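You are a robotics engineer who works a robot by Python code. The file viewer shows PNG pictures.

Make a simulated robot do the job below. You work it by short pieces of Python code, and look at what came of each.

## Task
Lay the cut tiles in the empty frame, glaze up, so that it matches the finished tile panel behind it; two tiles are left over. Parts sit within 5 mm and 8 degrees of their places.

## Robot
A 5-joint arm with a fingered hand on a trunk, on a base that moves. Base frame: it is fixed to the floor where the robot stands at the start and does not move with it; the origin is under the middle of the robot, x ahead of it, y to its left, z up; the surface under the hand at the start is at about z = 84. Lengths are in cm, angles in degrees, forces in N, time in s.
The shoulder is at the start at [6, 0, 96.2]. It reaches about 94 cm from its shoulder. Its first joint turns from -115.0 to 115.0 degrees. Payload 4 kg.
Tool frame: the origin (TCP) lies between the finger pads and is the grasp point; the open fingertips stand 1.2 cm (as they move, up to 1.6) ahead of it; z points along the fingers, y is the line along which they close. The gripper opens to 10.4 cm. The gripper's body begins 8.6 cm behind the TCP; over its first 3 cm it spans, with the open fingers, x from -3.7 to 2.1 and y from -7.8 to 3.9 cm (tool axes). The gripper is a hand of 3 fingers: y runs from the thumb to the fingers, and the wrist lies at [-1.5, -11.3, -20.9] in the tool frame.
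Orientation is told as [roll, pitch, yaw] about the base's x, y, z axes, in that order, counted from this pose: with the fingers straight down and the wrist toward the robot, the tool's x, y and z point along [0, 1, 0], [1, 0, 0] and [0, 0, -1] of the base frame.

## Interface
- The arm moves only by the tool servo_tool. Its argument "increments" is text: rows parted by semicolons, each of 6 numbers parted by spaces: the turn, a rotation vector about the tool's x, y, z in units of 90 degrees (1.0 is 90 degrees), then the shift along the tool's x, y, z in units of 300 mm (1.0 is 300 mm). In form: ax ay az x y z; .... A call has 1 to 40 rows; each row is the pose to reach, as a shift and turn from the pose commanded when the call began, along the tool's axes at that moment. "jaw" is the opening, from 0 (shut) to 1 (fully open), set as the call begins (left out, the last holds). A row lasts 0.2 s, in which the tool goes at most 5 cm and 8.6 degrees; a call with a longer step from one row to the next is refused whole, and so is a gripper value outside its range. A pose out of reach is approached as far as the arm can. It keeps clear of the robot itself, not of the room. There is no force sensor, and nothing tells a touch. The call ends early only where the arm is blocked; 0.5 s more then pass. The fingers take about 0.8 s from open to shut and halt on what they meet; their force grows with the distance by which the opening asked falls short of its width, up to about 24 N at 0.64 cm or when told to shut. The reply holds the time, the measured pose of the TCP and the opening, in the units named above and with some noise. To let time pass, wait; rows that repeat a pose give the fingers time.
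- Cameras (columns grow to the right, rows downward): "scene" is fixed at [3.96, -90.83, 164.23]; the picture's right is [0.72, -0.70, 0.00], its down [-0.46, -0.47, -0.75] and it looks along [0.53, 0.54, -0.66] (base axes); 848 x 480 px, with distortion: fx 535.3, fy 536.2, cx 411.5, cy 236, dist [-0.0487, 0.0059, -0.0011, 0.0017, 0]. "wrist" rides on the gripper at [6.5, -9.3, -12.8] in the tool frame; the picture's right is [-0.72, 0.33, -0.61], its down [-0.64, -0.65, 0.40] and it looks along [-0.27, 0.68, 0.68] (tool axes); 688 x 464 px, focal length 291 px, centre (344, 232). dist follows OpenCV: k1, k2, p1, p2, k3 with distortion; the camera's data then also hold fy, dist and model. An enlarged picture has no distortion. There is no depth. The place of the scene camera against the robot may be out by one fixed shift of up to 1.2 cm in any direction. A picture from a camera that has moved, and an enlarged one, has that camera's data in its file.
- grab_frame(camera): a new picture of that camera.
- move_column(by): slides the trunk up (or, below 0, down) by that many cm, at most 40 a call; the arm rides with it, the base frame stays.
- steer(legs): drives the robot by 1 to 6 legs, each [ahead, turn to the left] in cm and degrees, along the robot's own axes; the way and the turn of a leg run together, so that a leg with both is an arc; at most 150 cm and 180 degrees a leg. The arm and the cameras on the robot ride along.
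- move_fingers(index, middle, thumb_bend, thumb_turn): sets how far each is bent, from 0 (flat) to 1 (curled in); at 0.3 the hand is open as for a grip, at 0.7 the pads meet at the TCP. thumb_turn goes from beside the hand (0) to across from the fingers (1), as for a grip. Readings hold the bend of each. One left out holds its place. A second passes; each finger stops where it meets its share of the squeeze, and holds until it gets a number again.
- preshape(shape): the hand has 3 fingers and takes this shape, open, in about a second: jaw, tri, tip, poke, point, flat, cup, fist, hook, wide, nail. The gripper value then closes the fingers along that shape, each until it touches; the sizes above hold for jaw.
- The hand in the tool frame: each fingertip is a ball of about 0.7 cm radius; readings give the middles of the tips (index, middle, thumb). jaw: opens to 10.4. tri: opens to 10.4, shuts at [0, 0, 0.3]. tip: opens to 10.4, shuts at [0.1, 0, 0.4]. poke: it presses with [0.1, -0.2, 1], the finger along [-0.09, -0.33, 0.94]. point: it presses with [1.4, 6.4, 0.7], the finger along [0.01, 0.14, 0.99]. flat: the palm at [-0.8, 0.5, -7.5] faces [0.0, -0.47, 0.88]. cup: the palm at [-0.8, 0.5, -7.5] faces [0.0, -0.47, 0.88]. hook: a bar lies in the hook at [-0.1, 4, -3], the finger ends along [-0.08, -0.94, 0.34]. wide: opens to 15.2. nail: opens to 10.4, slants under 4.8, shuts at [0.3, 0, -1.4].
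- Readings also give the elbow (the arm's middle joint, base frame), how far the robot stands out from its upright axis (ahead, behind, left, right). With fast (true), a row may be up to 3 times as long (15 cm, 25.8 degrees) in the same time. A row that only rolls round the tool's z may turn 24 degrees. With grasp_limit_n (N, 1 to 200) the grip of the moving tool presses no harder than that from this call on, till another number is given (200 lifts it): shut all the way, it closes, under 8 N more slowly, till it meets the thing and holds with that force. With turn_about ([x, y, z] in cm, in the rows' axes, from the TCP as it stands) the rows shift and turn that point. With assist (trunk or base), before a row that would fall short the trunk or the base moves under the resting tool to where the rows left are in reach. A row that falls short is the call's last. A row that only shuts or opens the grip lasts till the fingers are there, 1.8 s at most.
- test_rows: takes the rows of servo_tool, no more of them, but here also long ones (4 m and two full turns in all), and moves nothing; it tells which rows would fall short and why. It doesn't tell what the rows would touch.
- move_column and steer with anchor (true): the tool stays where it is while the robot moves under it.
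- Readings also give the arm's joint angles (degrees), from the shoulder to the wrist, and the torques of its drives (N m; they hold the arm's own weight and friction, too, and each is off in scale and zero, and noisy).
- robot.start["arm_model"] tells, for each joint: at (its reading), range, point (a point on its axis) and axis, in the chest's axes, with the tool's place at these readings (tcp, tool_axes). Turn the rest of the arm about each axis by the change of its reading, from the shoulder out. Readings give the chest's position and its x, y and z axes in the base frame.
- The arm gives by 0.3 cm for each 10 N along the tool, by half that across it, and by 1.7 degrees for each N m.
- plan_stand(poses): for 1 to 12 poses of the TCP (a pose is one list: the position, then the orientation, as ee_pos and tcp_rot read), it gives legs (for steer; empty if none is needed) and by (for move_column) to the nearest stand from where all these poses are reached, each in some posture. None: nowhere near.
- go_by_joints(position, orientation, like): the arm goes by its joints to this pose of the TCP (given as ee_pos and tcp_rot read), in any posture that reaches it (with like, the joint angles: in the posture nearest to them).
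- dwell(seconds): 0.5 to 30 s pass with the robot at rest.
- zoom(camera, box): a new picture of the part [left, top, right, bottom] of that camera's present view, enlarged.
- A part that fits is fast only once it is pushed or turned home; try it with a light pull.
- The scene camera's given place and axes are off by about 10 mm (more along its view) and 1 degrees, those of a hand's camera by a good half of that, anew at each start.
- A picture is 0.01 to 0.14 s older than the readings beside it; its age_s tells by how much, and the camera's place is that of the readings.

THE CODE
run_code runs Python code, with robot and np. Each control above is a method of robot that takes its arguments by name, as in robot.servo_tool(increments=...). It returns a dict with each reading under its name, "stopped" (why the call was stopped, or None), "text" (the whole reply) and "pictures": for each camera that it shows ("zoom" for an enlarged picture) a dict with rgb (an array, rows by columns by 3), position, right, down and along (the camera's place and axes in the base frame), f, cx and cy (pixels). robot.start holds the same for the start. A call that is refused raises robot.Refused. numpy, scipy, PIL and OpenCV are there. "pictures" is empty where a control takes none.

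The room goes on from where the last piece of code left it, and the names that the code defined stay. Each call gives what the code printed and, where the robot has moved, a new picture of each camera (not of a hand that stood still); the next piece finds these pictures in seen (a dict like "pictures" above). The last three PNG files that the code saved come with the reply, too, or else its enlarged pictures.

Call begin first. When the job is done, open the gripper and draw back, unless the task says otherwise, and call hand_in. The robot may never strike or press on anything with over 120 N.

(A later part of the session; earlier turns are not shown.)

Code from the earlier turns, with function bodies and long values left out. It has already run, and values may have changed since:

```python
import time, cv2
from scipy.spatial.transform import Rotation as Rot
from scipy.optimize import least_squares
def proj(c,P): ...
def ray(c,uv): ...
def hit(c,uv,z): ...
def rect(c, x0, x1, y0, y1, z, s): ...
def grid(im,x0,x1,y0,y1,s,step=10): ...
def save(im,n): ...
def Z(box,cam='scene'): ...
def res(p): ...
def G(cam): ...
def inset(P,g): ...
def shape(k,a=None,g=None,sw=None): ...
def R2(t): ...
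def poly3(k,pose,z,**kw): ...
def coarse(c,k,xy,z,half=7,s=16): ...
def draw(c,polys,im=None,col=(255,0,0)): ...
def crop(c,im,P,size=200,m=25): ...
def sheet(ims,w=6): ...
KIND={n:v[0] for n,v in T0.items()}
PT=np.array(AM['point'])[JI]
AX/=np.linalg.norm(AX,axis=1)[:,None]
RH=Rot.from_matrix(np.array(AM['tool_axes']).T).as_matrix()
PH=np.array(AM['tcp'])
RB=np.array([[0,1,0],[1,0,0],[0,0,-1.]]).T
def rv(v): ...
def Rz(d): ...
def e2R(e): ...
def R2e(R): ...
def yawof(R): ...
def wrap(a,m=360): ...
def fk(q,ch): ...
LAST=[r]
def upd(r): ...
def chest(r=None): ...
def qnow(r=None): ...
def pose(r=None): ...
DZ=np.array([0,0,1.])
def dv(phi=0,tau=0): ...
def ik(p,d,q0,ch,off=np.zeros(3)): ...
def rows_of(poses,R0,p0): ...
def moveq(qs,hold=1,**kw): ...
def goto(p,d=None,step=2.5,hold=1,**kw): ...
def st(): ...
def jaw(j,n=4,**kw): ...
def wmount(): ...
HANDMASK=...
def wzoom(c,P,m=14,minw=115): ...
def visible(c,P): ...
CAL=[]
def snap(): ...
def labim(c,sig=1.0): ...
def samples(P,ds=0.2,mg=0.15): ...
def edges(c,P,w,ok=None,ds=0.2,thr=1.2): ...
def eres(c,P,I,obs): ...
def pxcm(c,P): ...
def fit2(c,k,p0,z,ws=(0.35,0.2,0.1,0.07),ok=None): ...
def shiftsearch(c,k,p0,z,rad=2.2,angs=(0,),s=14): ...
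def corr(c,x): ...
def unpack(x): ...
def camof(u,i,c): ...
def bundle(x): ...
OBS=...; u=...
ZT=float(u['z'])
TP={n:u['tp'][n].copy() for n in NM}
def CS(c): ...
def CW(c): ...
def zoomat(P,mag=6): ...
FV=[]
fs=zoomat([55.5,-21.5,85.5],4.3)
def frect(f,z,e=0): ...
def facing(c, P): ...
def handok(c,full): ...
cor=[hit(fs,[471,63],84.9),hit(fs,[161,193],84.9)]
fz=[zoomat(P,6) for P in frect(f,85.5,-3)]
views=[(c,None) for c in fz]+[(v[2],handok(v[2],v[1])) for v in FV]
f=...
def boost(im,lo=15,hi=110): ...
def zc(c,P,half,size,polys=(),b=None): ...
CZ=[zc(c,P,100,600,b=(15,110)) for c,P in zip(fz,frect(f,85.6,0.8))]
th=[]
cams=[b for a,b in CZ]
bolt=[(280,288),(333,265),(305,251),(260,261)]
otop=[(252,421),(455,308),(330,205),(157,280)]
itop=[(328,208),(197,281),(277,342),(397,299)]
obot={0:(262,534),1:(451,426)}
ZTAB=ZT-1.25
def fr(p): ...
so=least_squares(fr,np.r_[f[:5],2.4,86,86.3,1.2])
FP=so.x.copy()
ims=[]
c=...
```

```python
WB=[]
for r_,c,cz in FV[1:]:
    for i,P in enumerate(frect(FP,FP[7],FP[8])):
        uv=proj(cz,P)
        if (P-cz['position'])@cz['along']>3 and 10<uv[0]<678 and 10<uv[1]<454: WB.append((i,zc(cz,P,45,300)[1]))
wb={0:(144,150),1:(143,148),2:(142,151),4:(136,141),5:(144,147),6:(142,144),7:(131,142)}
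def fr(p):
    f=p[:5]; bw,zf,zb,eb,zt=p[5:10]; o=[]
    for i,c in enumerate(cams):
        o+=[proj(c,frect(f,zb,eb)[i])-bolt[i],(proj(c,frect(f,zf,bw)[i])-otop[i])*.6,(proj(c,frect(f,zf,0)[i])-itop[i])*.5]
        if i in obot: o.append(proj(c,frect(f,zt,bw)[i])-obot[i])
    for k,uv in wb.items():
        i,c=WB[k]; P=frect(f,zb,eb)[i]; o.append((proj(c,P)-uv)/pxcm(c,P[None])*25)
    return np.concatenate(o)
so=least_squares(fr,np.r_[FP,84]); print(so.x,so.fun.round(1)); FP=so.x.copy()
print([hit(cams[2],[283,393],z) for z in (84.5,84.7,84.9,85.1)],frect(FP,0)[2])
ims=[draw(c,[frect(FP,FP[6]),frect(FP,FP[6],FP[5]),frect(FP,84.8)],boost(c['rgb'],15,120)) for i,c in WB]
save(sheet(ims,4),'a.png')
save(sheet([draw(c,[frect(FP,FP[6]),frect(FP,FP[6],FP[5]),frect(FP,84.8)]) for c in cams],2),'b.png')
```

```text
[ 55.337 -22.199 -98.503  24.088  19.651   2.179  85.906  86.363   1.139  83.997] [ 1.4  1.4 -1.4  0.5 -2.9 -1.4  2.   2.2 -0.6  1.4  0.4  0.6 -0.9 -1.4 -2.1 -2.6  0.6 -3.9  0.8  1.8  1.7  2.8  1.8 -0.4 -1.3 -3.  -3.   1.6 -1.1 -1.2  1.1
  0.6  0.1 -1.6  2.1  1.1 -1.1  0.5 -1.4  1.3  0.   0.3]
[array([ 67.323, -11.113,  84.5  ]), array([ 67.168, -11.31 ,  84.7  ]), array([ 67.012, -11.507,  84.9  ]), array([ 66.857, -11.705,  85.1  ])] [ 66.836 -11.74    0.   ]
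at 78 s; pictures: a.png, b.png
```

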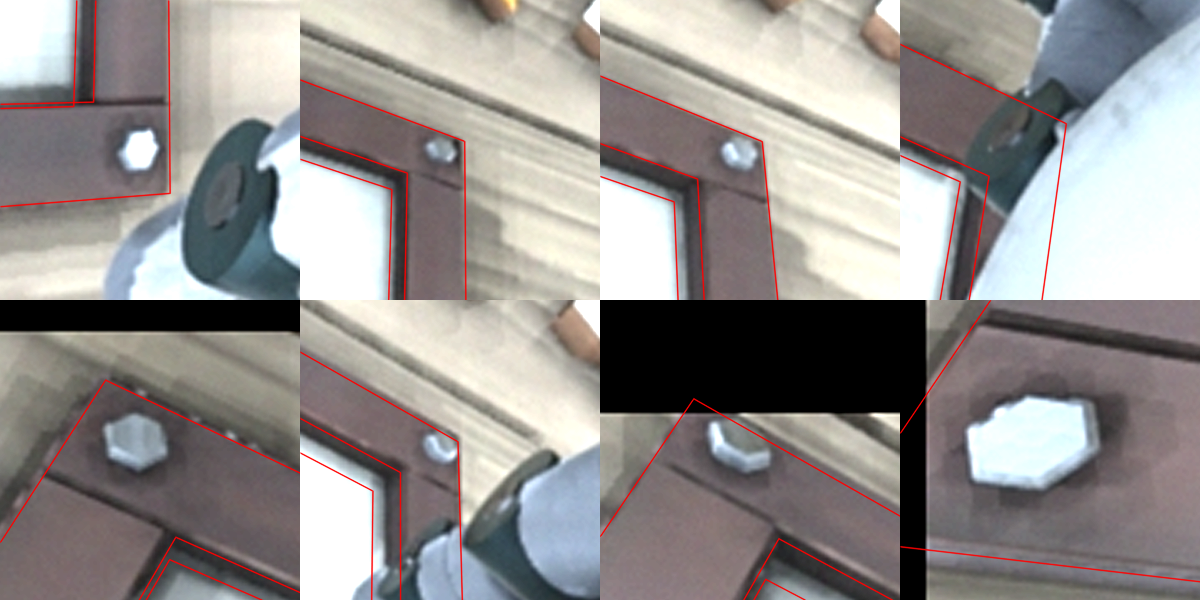

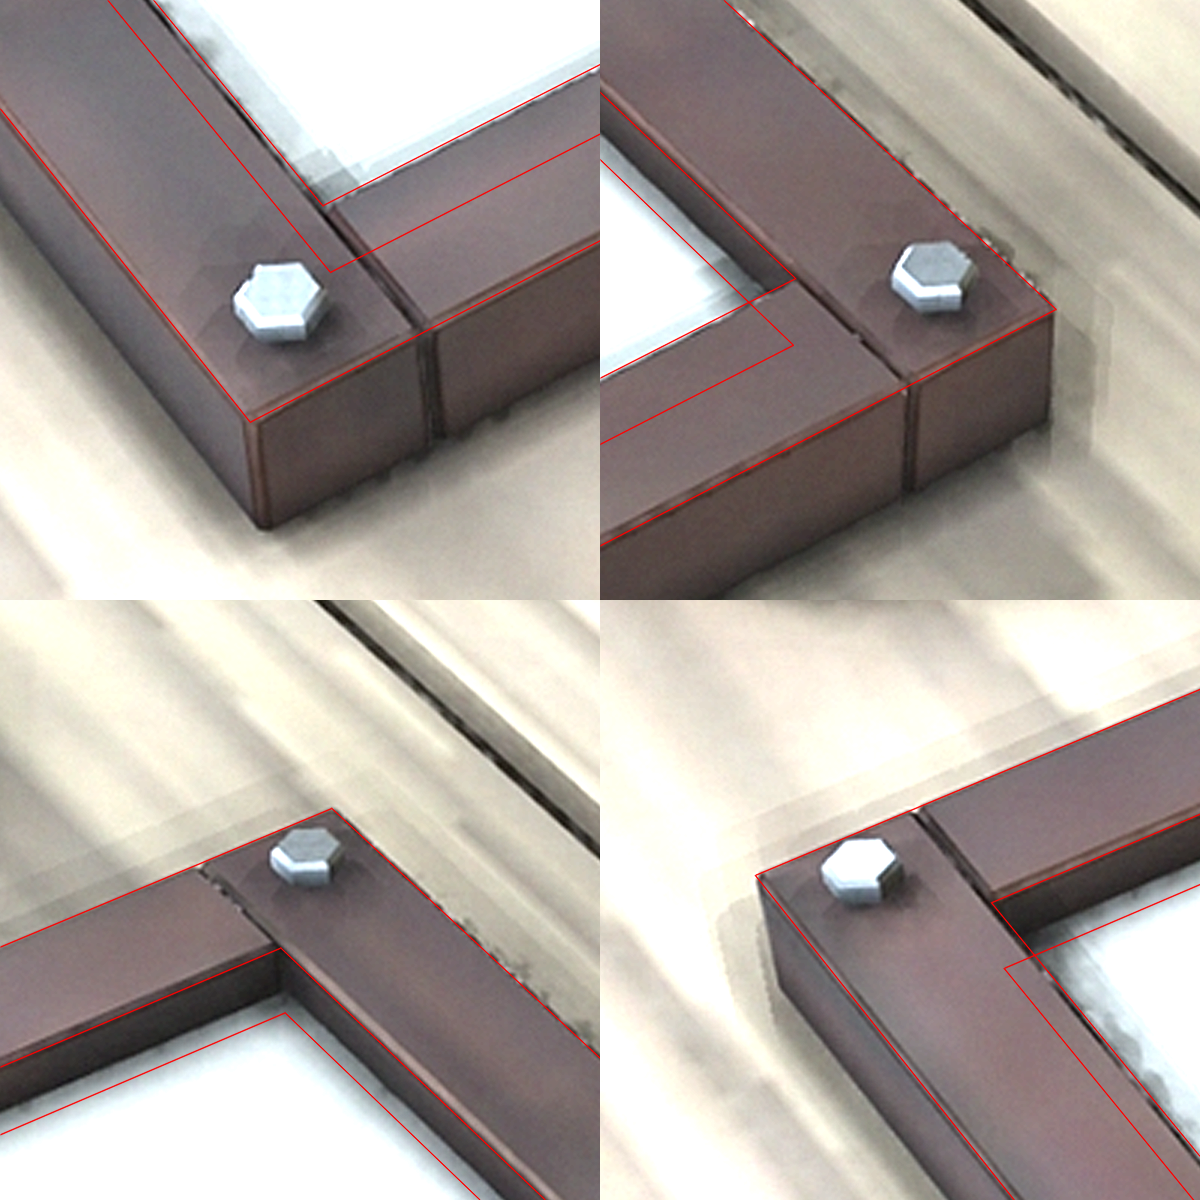

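```python
def gotoq(qt,step=4.,**kw):
    while True:
        q=qnow(); ch=chest(); dq=np.asarray(qt,float)-q
        Rs=[fk(q+dq*i/20,ch) for i in range(21)]
        L=sum(np.linalg.norm(Rs[i+1][1]-Rs[i][1]) for i in range(20)); A=sum(np.degrees(Rot.from_matrix(Rs[i+1][0].T@Rs[i][0]).magnitude()) for i in range(20))
        n=int(max(1,np.ceil(L/step*1.15),np.ceil(A/6)))
        m=min(n,25)
        r=moveq([q+dq*i/n for i in range(1,m+1)],**kw)
        if m==n or r.get('stopped'): return r
goto([48,5,118],dv(0,8))
q=qnow(); LOOK=[]
for a in [45,75,108,-50,-80,-108]:
    q[0]=a; gotoq(q); LOOK.append(CW(G('wrist')))
q[0]=0; gotoq(q); st()
save(sheet([c['rgb'] for c in LOOK[:3]]+[c['rgb'] for c in LOOK[3:]],2),'a.png')
```

```text
t 104.6 p [ 48.4    1.83 118.15] rot [-0.1, 7.5, 0.5] q [-0.2 -6.7 86.4 70.9 -0.3] chest [ 0.05 -0.04 96.16] hd 0.00 gap 9.87 fk-p [ 0.092 -0.242 -0.069]
at 105 s; pictures: scene, wrist, a.png
```

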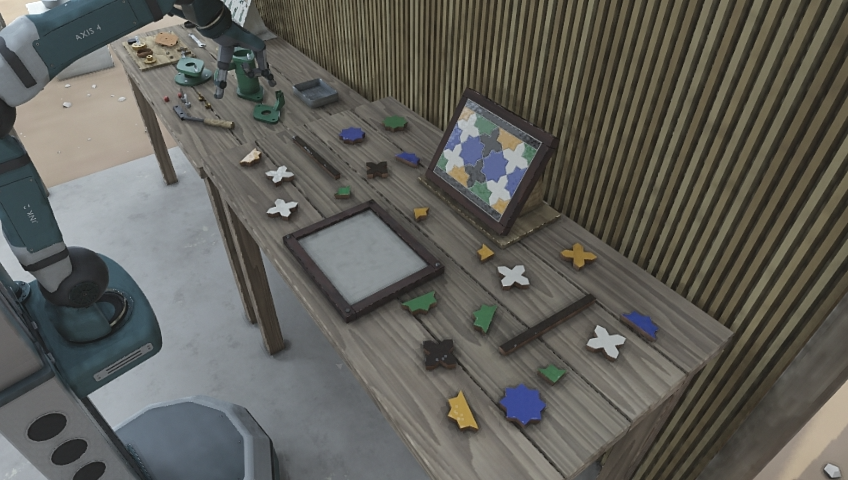

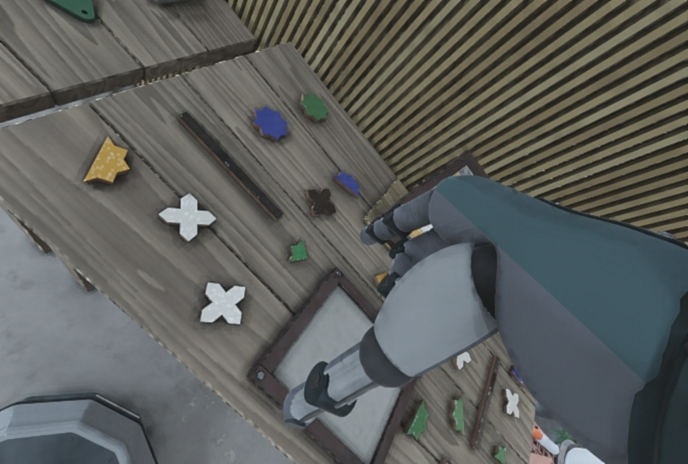

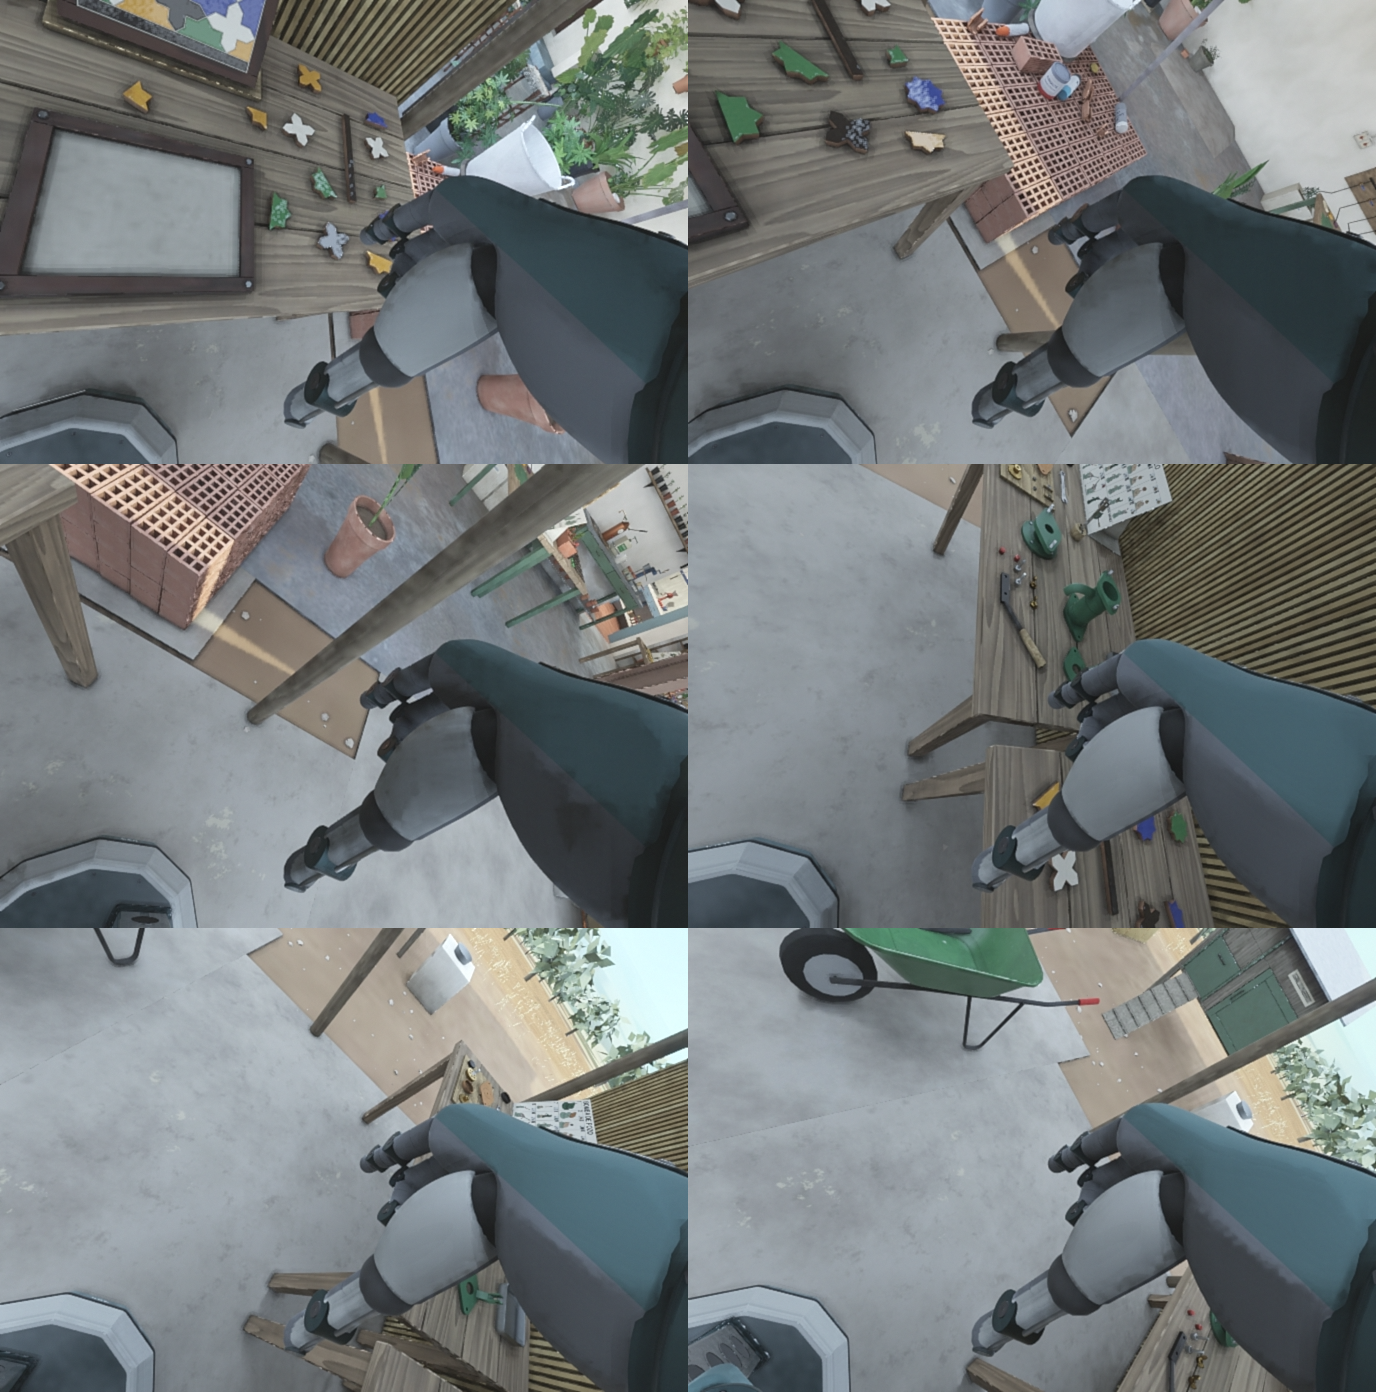

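```python
print('post',hit(LOOK[2],[257,717-464],0),hit(LOOK[1],[1000-688,345],0),hit(LOOK[0],[328,452],0))
print('right leg',hit(LOOK[2],[82,680-464],0),hit(LOOK[1],[901-688,255],0))
print('left legs',hit(LOOK[3],[905-688,795-464],0),hit(LOOK[3],[912-688,750-464],0),hit(LOOK[3],[938-688,550-464],0))
print('bricks',hit(LOOK[2],[186,628-464],0),'barrow',hit(LOOK[5],[972-688,1047-928],0),hit(LOOK[5],[830-688,1000-928],0),'post2',hit(LOOK[4],[315,1033-928],0))
print('edge',hit(LOOK[0],[0,319],84.05),hit(LOOK[0],[370,293],84.05),hit(LOOK[1],[1007-688,151],84.05),hit(LOOK[3],[991-688,746-464],84.05),hit(LOOK[3],[976-688,712-464],84.05),hit(LOOK[3],[982-688,470-464],84.05))
ims=[]
for c in (LOOK[2],LOOK[3]):
    ims.append(grid(rect(c,-100,100,-160,160,0,2),-100,100,-160,160,2,20))
save(np.hstack(ims),'a.png')
```

```text
post [-27.3   -84.591   0.   ] [-26.192 -82.498   0.   ] [-26.37  -85.148   0.   ]
right leg [ 36.46  -73.738   0.   ] [ 35.137 -72.771   0.   ]
left legs [50.323 33.163  0.   ] [53.672 51.247  0.   ] [ 71.69  163.651   0.   ]
bricks [  16.023 -111.884    0.   ] barrow [-73.005 152.792   0.   ] [-114.178   96.252    0.   ] post2 [ 16.445 198.891   0.   ]
edge [43.106 -7.053 84.05 ] [ 36.919 -59.171  84.05 ] [ 34.541 -79.314  84.05 ] [47.641 39.187 84.05 ] [45.304 45.699 84.05 ] [ 53.833 111.823  84.05 ]
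at 105 s; pictures: a.png
```

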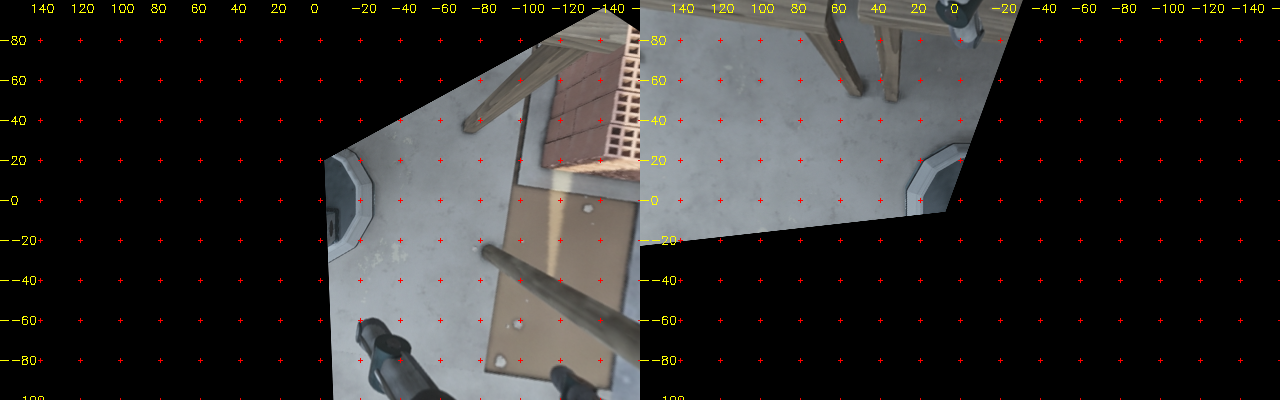

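```python
WOFF=RH.T@(PT[3]-PH); AT_=RH.T@AX[4]; print(WOFF,AT_)
FR=FP[:5].copy(); FR[3:5]=24.15,19.7; ZRAIL=85.9; ZBED=85.1; ZTAB=84.05; TH=1.4
def base():
    c=chest(); return np.array([c[0][0],c[0][1],np.degrees(np.arctan2(c[1][1,0],c[1][0,0]))])
def mkch(b,z=None): return np.array([b[0],b[1],chest()[0][2] if z is None else z]),Rz(b[2])
def clear(B):
    x,y=B[:2]
    e1=(44.0+0.1187*y-x)*0.993; e2=(39.4+0.129*y-x)*0.992+max(0,44-y)*0.5
    return min(e1-33,e2-31,np.hypot(x+26.5,y+86.5)-40,np.hypot(x-36,y+75)-38,np.hypot(x-50,y-33)-37,np.hypot(x-53,y-51)-37,125-y,x+25)
def toolR(psi,d=DZ):
    """tool rotation whose axis d points down and whose y heads to psi"""
    d=np.asarray(d,float)/np.linalg.norm(d); ax=np.cross(d,DZ); s=np.linalg.norm(ax)
    R=RB@(rv(ax/s*np.arcsin(s)) if s>1e-9 else np.eye(3))
    return Rz(psi-yawof(R))@R
def seedq(R,p,b):
    W=p+R@WOFF; S=b[:2]+6*R2(b[2])[:,0]; az=np.degrees(np.arctan2(*(W[:2]-S)[::-1]))
    return np.array([wrap(b[2]-az),20,90,30,0.])
def stands(R,p,pref=48,b0=None,hs=np.arange(-40,131,5)):
    b0=base() if b0 is None else b0
    W=p+R@WOFF; a=R@AT_; e=a[:2]/np.linalg.norm(a[:2]); az=np.degrees(np.arctan2(e[1],e[0])); out=[]
    for rho in np.arange(27,66.6,1.):
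        S=W[:2]-rho*e
        for h in hs:
            q0=wrap(h-az)
            if abs(q0)>95: continue
            B=S-6*R2(h)[:,0]; cl=clear(B)
            if cl<0: continue
            cost=abs(rho-pref)*0.5+max(0,rho-62)*3+max(0,5-cl)*3+max(0,abs(abs(q0)-70)-15)*0.25+abs(wrap(h-b0[2]))*0.05+np.linalg.norm(B-b0[:2])*0.1
            out.append((cost,np.r_[B,h],rho,az,cl))
    out.sort(key=lambda o:o[0]); return out
def legs_to(b):
    b0=base(); v=b[:2]-b0[:2]; L=np.linalg.norm(v); t=np.degrees(np.arctan2(v[1],v[0]))
    mid=b0[2]+wrap(b[2]-b0[2])/2
    if abs(wrap(t-mid))>90: t+=180; L=-L
    legs=[[0,wrap(t-b0[2])],[L,0],[0,wrap(b[2]-t)]]
    return [[float(a),float(c)] for a,c in legs if abs(a)>0.05 or abs(c)>0.2]
def carry(z=101,rho=33,d=None,q0=None):
    R,p=pose(); d=R.T@[0,0,-1.] if d is None else d; b=base(); S=b[:2]+6*R2(b[2])[:,0]
    if p[2]<z-5: goto([p[0],p[1],z-3],d); R,p=pose()
    W=p+R@WOFF; e=W[:2]-S; r0=np.linalg.norm(e); e/=r0
    q,err=ik(np.r_[p[:2]+(rho-r0)*e,z],d,qnow(),chest()); assert err<0.05
    if q0 is not None: q[0]=q0
    gotoq(q)
def drive(b,d=None):
    legs=legs_to(b); b0=base(); hs=b0[2]+np.r_[0,np.cumsum([l[1] for l in legs])]
    assert all(clear(b0[:2]+(b[:2]-b0[:2])*s)>-2.5 for s in np.linspace(0,1,20)),'path'
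    q0=np.clip(qnow()[0],hs.max()-110,hs.min()+65); q0=np.clip(q0,-100,100)
    assert hs.min()-q0>-90 and hs.max()-q0<135,(hs,q0)
    carry(d=d,q0=q0)
    upd(robot.steer(legs=legs)); print('drove',np.round(legs,1).tolist(),'err',base()-b)
gp=np.r_[TP['st1'][:2],85.6]; gR=toolR(TP['st1'][2]-90)
o=stands(gR,gp); print(o[0])
drive(o[0][1],DZ); print(LAST[0]['text'])
```

```text
[ -1.508 -11.346 -20.925] [-0.     0.602  0.799]
(np.float64(4.94248558759266), array([ 7.431, 17.928, 50.   ]), np.float64(49.0), np.float64(-7.144848196463965), np.float64(5.426516696343938))
drove [[0.0, 67.7], [19.4, 0.0], [0.0, -17.7]] err [ 0.289  0.492 -0.401]
time: 111.7
ee_pos: [37.39, 55.51, 101.18]
tcp_rot: [0.1, 0.1, 49.7]
finger_gap: 9.87
shape: tip
bend: [0.3, 0.93, 0.33, 0.98]
fingertips: [[0.02, 5.7, 0.2], [-0.92, -0.45, -4.72], [0.05, -5.99, 0.19]]
joint angles: [-0.1, -13.9, 0.0, 122.7, 0.0, 34.4, 0.1]
joint torques: [1.14, -4.54, 0.26, -7.11, -0.06, -0.57, -0.01]
elbow: [8.49, 19.59, 130.06]
trunk travel left (down, up): [-47.5, 51.5]
robot x, y, heading: [8.1, 18.38, 49.2]
stands out: [54.3, 28.6, 32.6, 32.6]
chest position: [7.72, 18.42, 96.22]
chest axes: [[0.6481, 0.7615, 0.0], [-0.7615, 0.6481, -0.0001], [-0.0001, 0.0001, 1.0]]
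at 112 s; pictures: scene, wrist
```

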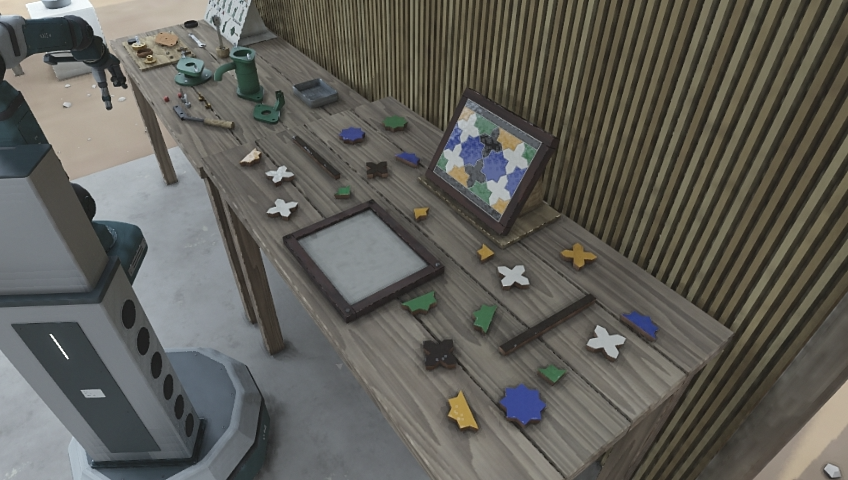

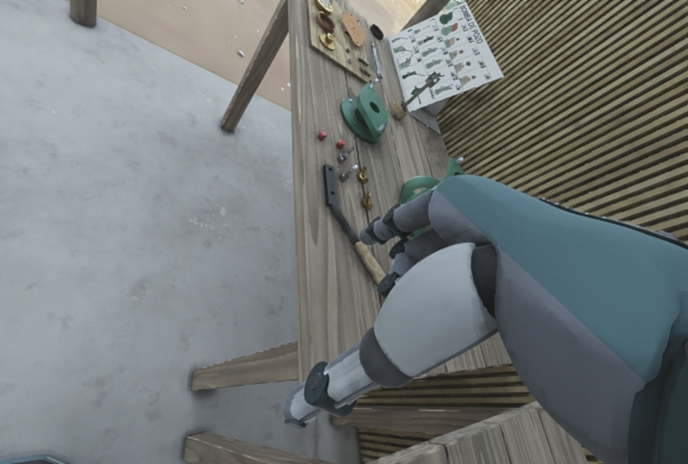

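```python
def solve(p,d,R=None,b=None):
    b=base() if b is None else b
    q0=seedq(toolR(np.degrees(np.arctan2(p[1]-b[1],p[0]-b[0])),d) if R is None else R,np.asarray(p,float),b)
    q,e=ik(np.asarray(p,float),d,q0,mkch(b)); assert e<0.05,(q,e); return q
def reach(p,d,**kw):
    """by joints to 100 cm over p, then down to p"""
    p=np.asarray(p,float); R,x=pose()
    if x[2]<94: goto([x[0],x[1],96])
    gotoq(solve([p[0],p[1],max(p[2],96)],d),**kw)
    return goto(p,d)
HOME={}   # tiles that lie in the frame
ZOF={n:ZT for n in TP}
def look(box=None):
    return CW(G('wrist') if box is None else Z(box,'wrist'))
def tp3(n): return poly3(KIND[n],TP[n],ZOF[n])
upd(robot.preshape(shape='jaw')); jaw(0.35)
reach([71.35,16.52,89],DZ); st(); print(LAST[0]['fingertips'])
c=look()
def ball(c,X,r):
    u=proj(c,X); return tuple(np.round(u*16).astype(int).tolist()),int(c['f']*r/np.linalg.norm(X-c['position'])*16)
def tips(r=None):
    r=r or LAST[0]; R,p=pose(r); return np.array(r['fingertips'])@R.T+p
def show(c,extra=(),names=None):
    Ps=[tp3(n) for n in (names or TP) if n!=HELD.get('n')]+[frect(FR,ZRAIL)]
    Ps=[P for P in Ps if ((P-c['position'])@c['along']).min()>2 and np.abs(proj(c,P)).max()<8000]
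    im=draw(c,Ps); im=draw(c,extra,im,(0,255,0))
    for X in tips():
        a,b=ball(c,X,0.7); cv2.circle(im,a,b,(255,255,0),1,cv2.LINE_AA,4)
    return im
HELD={}
cz=look([220,220,440,420]); cs=zoomat([71.35,16.5,87],5)
save(np.hstack([show(c),show(cz)]),'a.png'); save(show(cs),'b.png')
```

```text
t 119.6 p [71.24 16.49 88.91] rot [-0.1, -0.1, -7.4] q [57.2 23.2 99.7 20.  -0.1] chest [ 7.74 18.41 96.22] hd 49.66 gap 3.73 fk-p [ 0.058  0.111 -0.004]
[[0.57, 2.49, 0.36], [-1.07, 2.44, 0.42], [-0.04, -2.62, 0.32]]
at 120 s; pictures: scene, wrist, a.png, b.png
```

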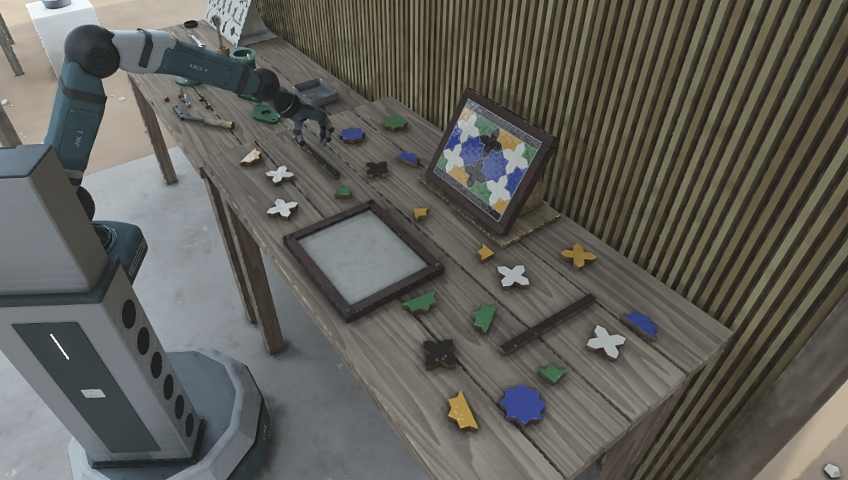

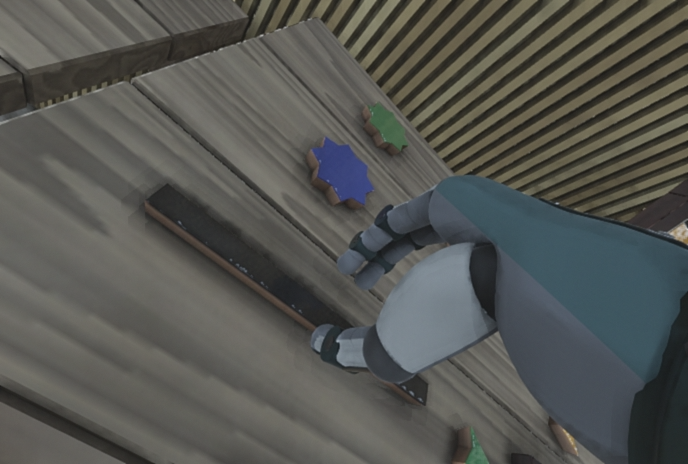

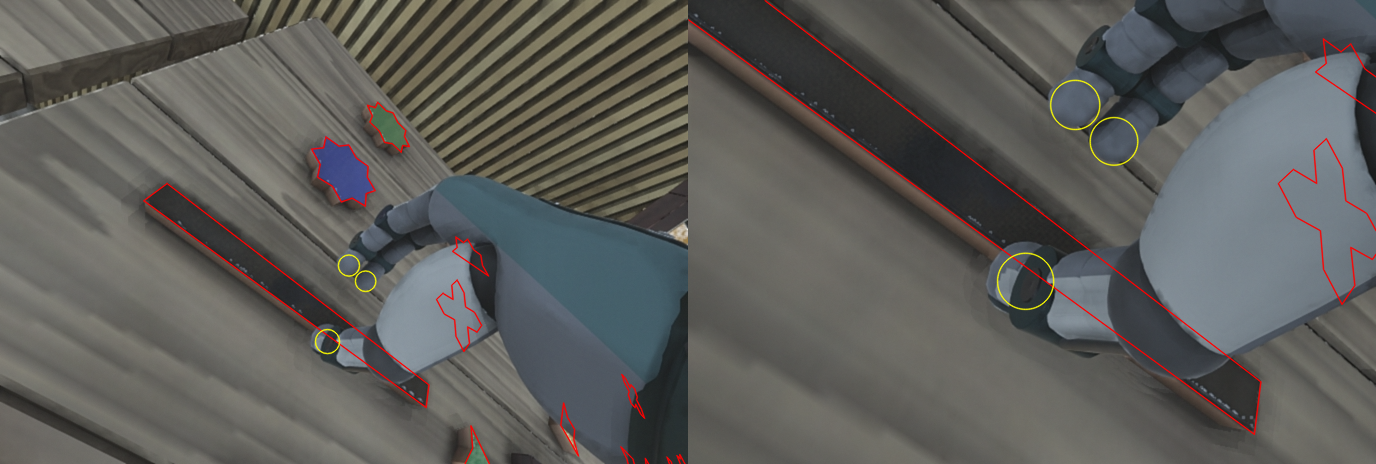

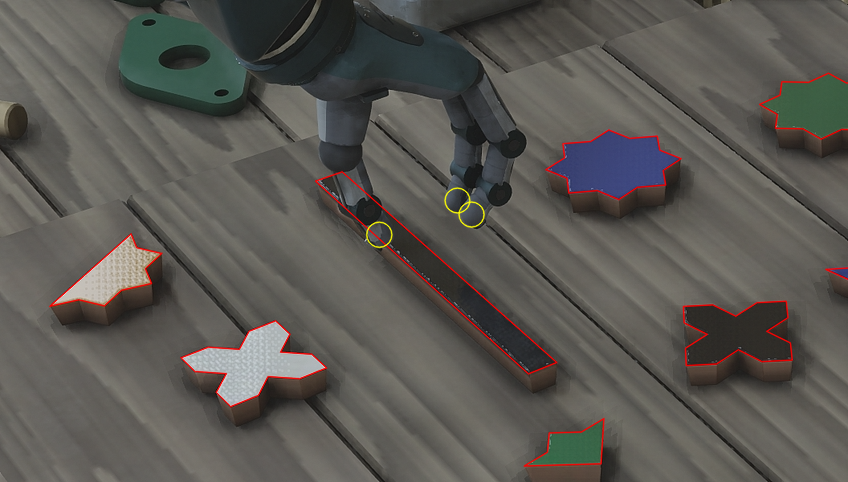

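```python
STATIC=np.array([(688,228),(480,168),(428,185),(393,268),(358,325),(353,365),(385,390),(417,390),(502,342),(620,464),(688,464)],np.int32)
def wfull(c):
    d={k:c[k] for k in ('position','right','down','along')}; d.update(f=290.8,cx=344.,cy=232.); return d
def wrist_ok(c,r=None):
    fu=wfull(c); m=np.zeros((464,688),np.uint8); cv2.fillPoly(m,[STATIC],1)
    ti=[tuple(np.round(proj(fu,X)).astype(int).tolist()) for X in tips(r)]
    cv2.line(m,ti[2],(380,352),1,46); cv2.circle(m,(ti[2][0]+10,ti[2][1]+10),24,1,-1)
    k=(ti[0][0]+22,ti[0][1]-30)
    cv2.line(m,ti[0],k,1,32); cv2.line(m,k,(440,200),1,40); cv2.line(m,ti[1],(420,235),1,32); cv2.fillPoly(m,[np.array([ti[0],k,(440,200),(420,260),ti[1]])],1)
    def ok(X,I=None):
        uv=np.round(proj(fu,X)).astype(int); ins=(uv[:,0]>=0)&(uv[:,0]<688)&(uv[:,1]>=0)&(uv[:,1]<464)&((X-c['position'])@c['along']>3)
        return ins&(m[np.clip(uv[:,1],0,463),np.clip(uv[:,0],0,687)]==0)
    return ok
def capsules(r=None):
    r=r or LAST[0]; R,p=pose(r); ft=np.array(r['fingertips']); C=[]
    def T(x): return p+R@np.asarray(x,float)
    th=ft[2]; C+=[(T(th),T(th+[0,-.9,-1.8]),1.15),(T(th+[0,-.9,-1.8]),T([0,-4.6,-4.8]),1.3),(T([0,-4.6,-4.8]),T([0,-4,-9]),1.9)]
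    for t in ft[:2]:
        k=t+[0,.7,-1.8]; m=np.array([t[0],max(5.2,t[1]+1),-4.2]); C+=[(T(t),T(k),1.05),(T(k),T(m),1.2),(T(m),T([t[0],3.5,-8.5]),1.3)]
    C+=[(T([-.5,2.5,-9]),T([-1.5,-5,-12]),3.5),(T([-1.5,-5,-12]),T(WOFF),5.5),(T(WOFF),np.array(r['elbow']),6.5)]
    ch=chest(r); S=ch[0]+ch[1]@[6,0,0]; C+=[(np.array(r['elbow']),S,7.5),(ch[0]+ch[1]@[-14,0,-60],ch[0]+ch[1]@[-14,0,30],17)]
    return C
def scene_ok(c,r=None):
    C=capsules(r)
    def ok(X,I=None):
        d=X-c['position']; d/=np.linalg.norm(d,axis=1)[:,None]; good=np.ones(len(X),bool)
        for a,b,rad in C:
            A=a-c['position']; B=b-a
            Ap=A-d*(d@A)[:,None]; Bp=B-d*(d@B)[:,None]; t=np.clip(-(Ap*Bp).sum(1)/((Bp*Bp).sum(1)+1e-9),0,1)
            good&=np.linalg.norm(Ap+Bp*t[:,None],axis=1)>rad
        return good
    return ok
def P6(k,R,p): S=shape(k); return np.c_[S,np.zeros(len(S))]@R.T+p
def fit6(views,k,R,p,ws=(.3,.15,.08,.06),sp=.3,sr=4):
    x=np.zeros(6); cen=np.r_[shape(k).mean(0),0]
    def T(x):
        Rn=cv2.Rodrigues(np.radians(x[3:]))[0]@R; return Rn,p+R@cen-Rn@cen+x[:3]
    for w in ws:
        P=P6(k,*T(x)); O=[(c,)+edges(c,P,max(3,w*pxcm(c,P)),ok,ds=.15 if k!='strip' else .2)+(pxcm(c,P),) for c,ok in views]
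        sg=w/5
        def f(x):
            P=P6(k,*T(x)); e=np.concatenate([eres(c,P,I,o)/s for c,I,o,s in O])/sg
            return np.r_[np.sign(e)*np.sqrt(np.log1p(e*e))*.5,x[:3]/sp,x[3:]/sr]
        x=least_squares(f,x,x_scale=[1,1,1,10,10,10]).x
    P=P6(k,*T(x)); e=np.concatenate([eres(c,P,I,o)/s for c,I,o,s in O])
    return T(x)+(x,'n %s in %.2f'%([len(o[1]) for o in O],np.mean(abs(e)<.02)),)
def wz(P,m=18,minw=115):
    R,p=pose(); d=dict(position=p+R@[6.5,-9.3,-12.8],right=R@[-.72,.327,-.613],down=R@[-.642,-.651,.405],along=R@[-.268,.685,.678],f=290.8,cx=344.,cy=232.)
    return CW(wzoom(CW(d),P,m,minw))
def heldpose():
    R,p=pose(); return R@HELD['R'],p+R@HELD['p']
def setheld(Rt,pt):
    R,p=pose(); HELD['R']=R.T@Rt; HELD['p']=R.T@(pt-p)
def tilt(Rt): return np.degrees(np.arccos(np.clip(Rt[2,2],-1,1)))
def yaw(Rt): return np.degrees(np.arctan2(Rt[1,0]-Rt[0,1],Rt[0,0]+Rt[1,1]))
n='st1'; Rg=toolR(TP[n][2]-90)
goto(np.r_[TP[n][:2],86.6]+Rg@[0.12,0,0],DZ); goto(np.r_[TP[n][:2],85.62]+Rg@[0.12,0,0],DZ,step=.4); st()
jaw(0,n=6,grasp_limit_n=12); st(); print(LAST[0]['fingertips'])
HELD['n']=n; setheld(Rz(TP[n][2]),np.r_[TP[n][:2],ZT])
c1=zoomat([71.35,16.5,87],6)
goto(pose()[1]+[0,0,3],step=.8); st()
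c=wz(P6('strip',*heldpose())); cs=zoomat([71.35,16.5,88],5)
a=fit6([(c,wrist_ok(c))],'strip',*heldpose(),ws=(.5,.3,.15,.08)); print(a[2],a[3])
b=fit6([(c,wrist_ok(c)),(cs,scene_ok(cs))],'strip',*a[:2]); print(b[2],b[3])
save(show(c,[P6('strip',*b[:2])]),'a.png'); save(np.vstack([c1['rgb'],show(cs,[P6('strip',*b[:2])])]),'b.png')
```

```text
t 121.4 p [71.35 16.61 85.79] rot [0.0, -0.1, -7.4] q [ 57.1  25.9 101.2  15.7  -0.1] chest [ 7.74 18.41 96.22] hd 49.66 gap 3.73 fk-p [0.108 0.077 0.026]
t 124.6 p [71.37 16.62 85.81] rot [0.0, -0.2, -7.4] q [ 57.1  25.9 101.2  15.7   0. ] chest [ 7.74 18.41 96.22] hd 49.66 gap 0.81 fk-p [0.092 0.073 0.01 ]
[[0.49, 0.5, 0.41], [-1.03, 0.61, 0.41], [-0.03, -2.1, 0.35]]
t 125.8 p [71.38 16.68 88.87] rot [0.0, -0.2, -7.4] q [57.  23.2 99.7 19.9  0.1] chest [ 7.73 18.41 96.22] hd 49.67 gap 0.84 fk-p [-0.028  0.141  0.065]
[-0.21   0.034 -0.11  -1.587 -0.657 -2.899] n [72] in 0.38
[-0.097  0.034  0.122  0.25  -0.595  0.276] n [75, 18] in 0.32
at 126 s; pictures: scene, wrist, a.png, b.png
```

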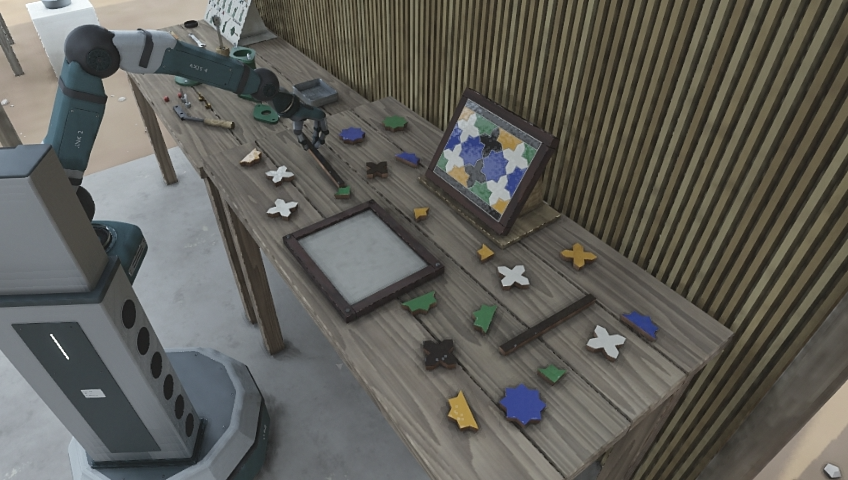

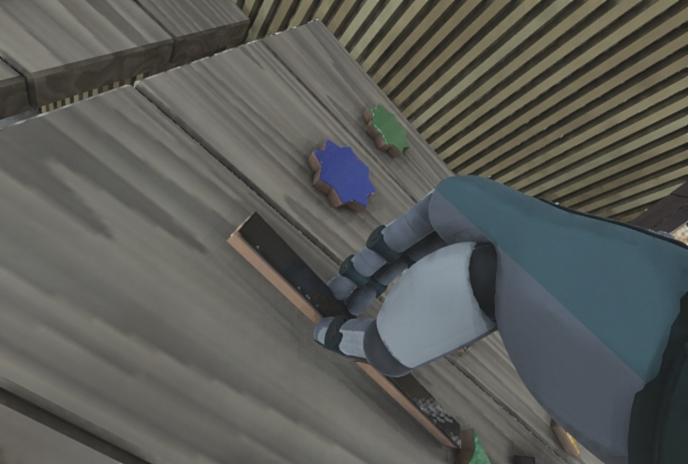

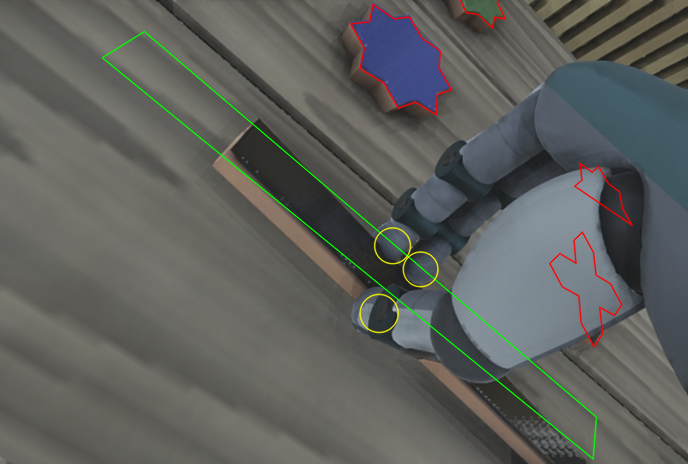

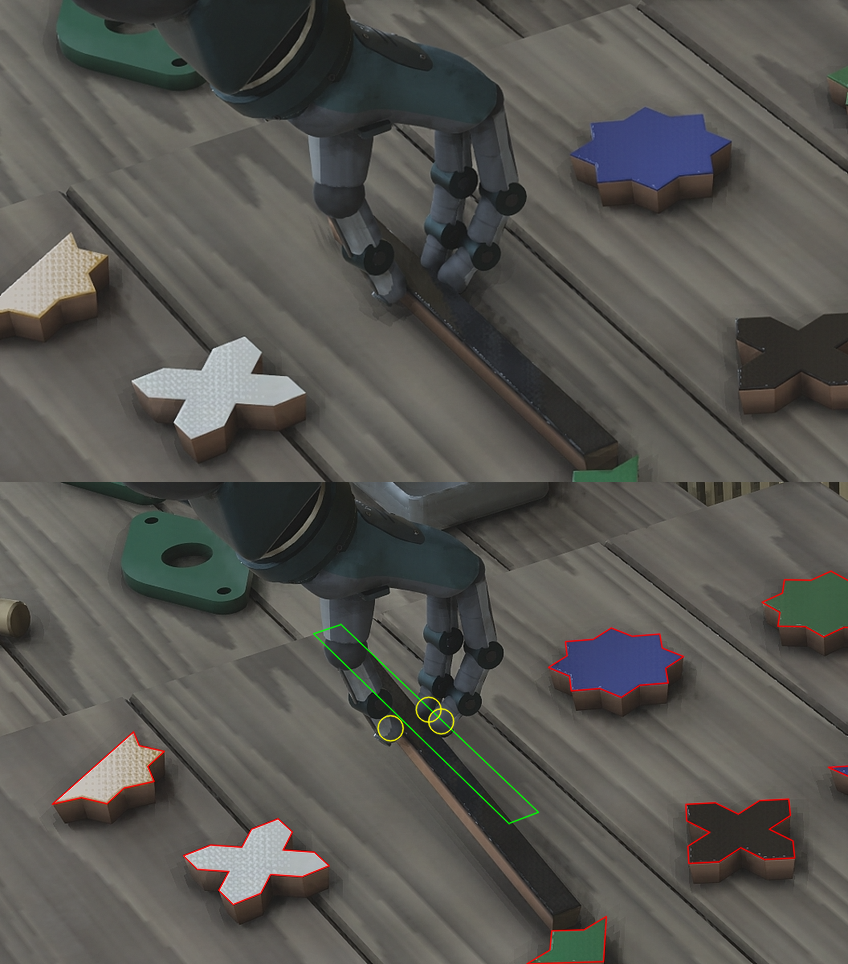

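```python
c1=look([280,250,400,370]); print(LAST[0]['fingertips'],LAST[0]['joint torques'])
goto(pose()[1]+[0,0,-3.0],step=.5); st(); print(LAST[0]['fingertips'])
c2=look([280,250,400,370]); c3=zoomat([71.35,13,86],6)
jaw(0.4,n=5); st()
c4=look(); c5=zoomat([71.35,13,86],6)
HELD.clear()
save(np.hstack([c1['rgb'],c2['rgb']]),'a.png'); save(np.vstack([c3['rgb'],c5['rgb']]),'b.png')
```

```text
[[0.49, 0.5, 0.41], [-1.02, 0.44, 0.37], [-0.03, -2.1, 0.35]] [0.93, -15.24, 0.26, -6.49, -0.1, -0.67, -0.08]
t 127.5 p [71.47 16.51 86.28] rot [0.0, -0.3, -7.3] q [ 57.1  25.6 101.   16.1  -0.2] chest [ 7.7  18.41 96.24] hd 49.66 gap 0.75 fk-p [-0.006  0.164 -0.034]
[[0.58, 0.35, 0.38], [-1.07, 0.52, 0.44], [0.02, -1.67, 0.25]]
t 129.4 p [71.33 16.64 85.8 ] rot [0.0, -0.1, -7.3] q [ 57.1  25.8 101.2  15.8   0. ] chest [ 7.74 18.41 96.22] hd 49.66 gap 4.13 fk-p [0.113 0.055 0.102]
at 129 s; pictures: scene, wrist, a.png, b.png
```

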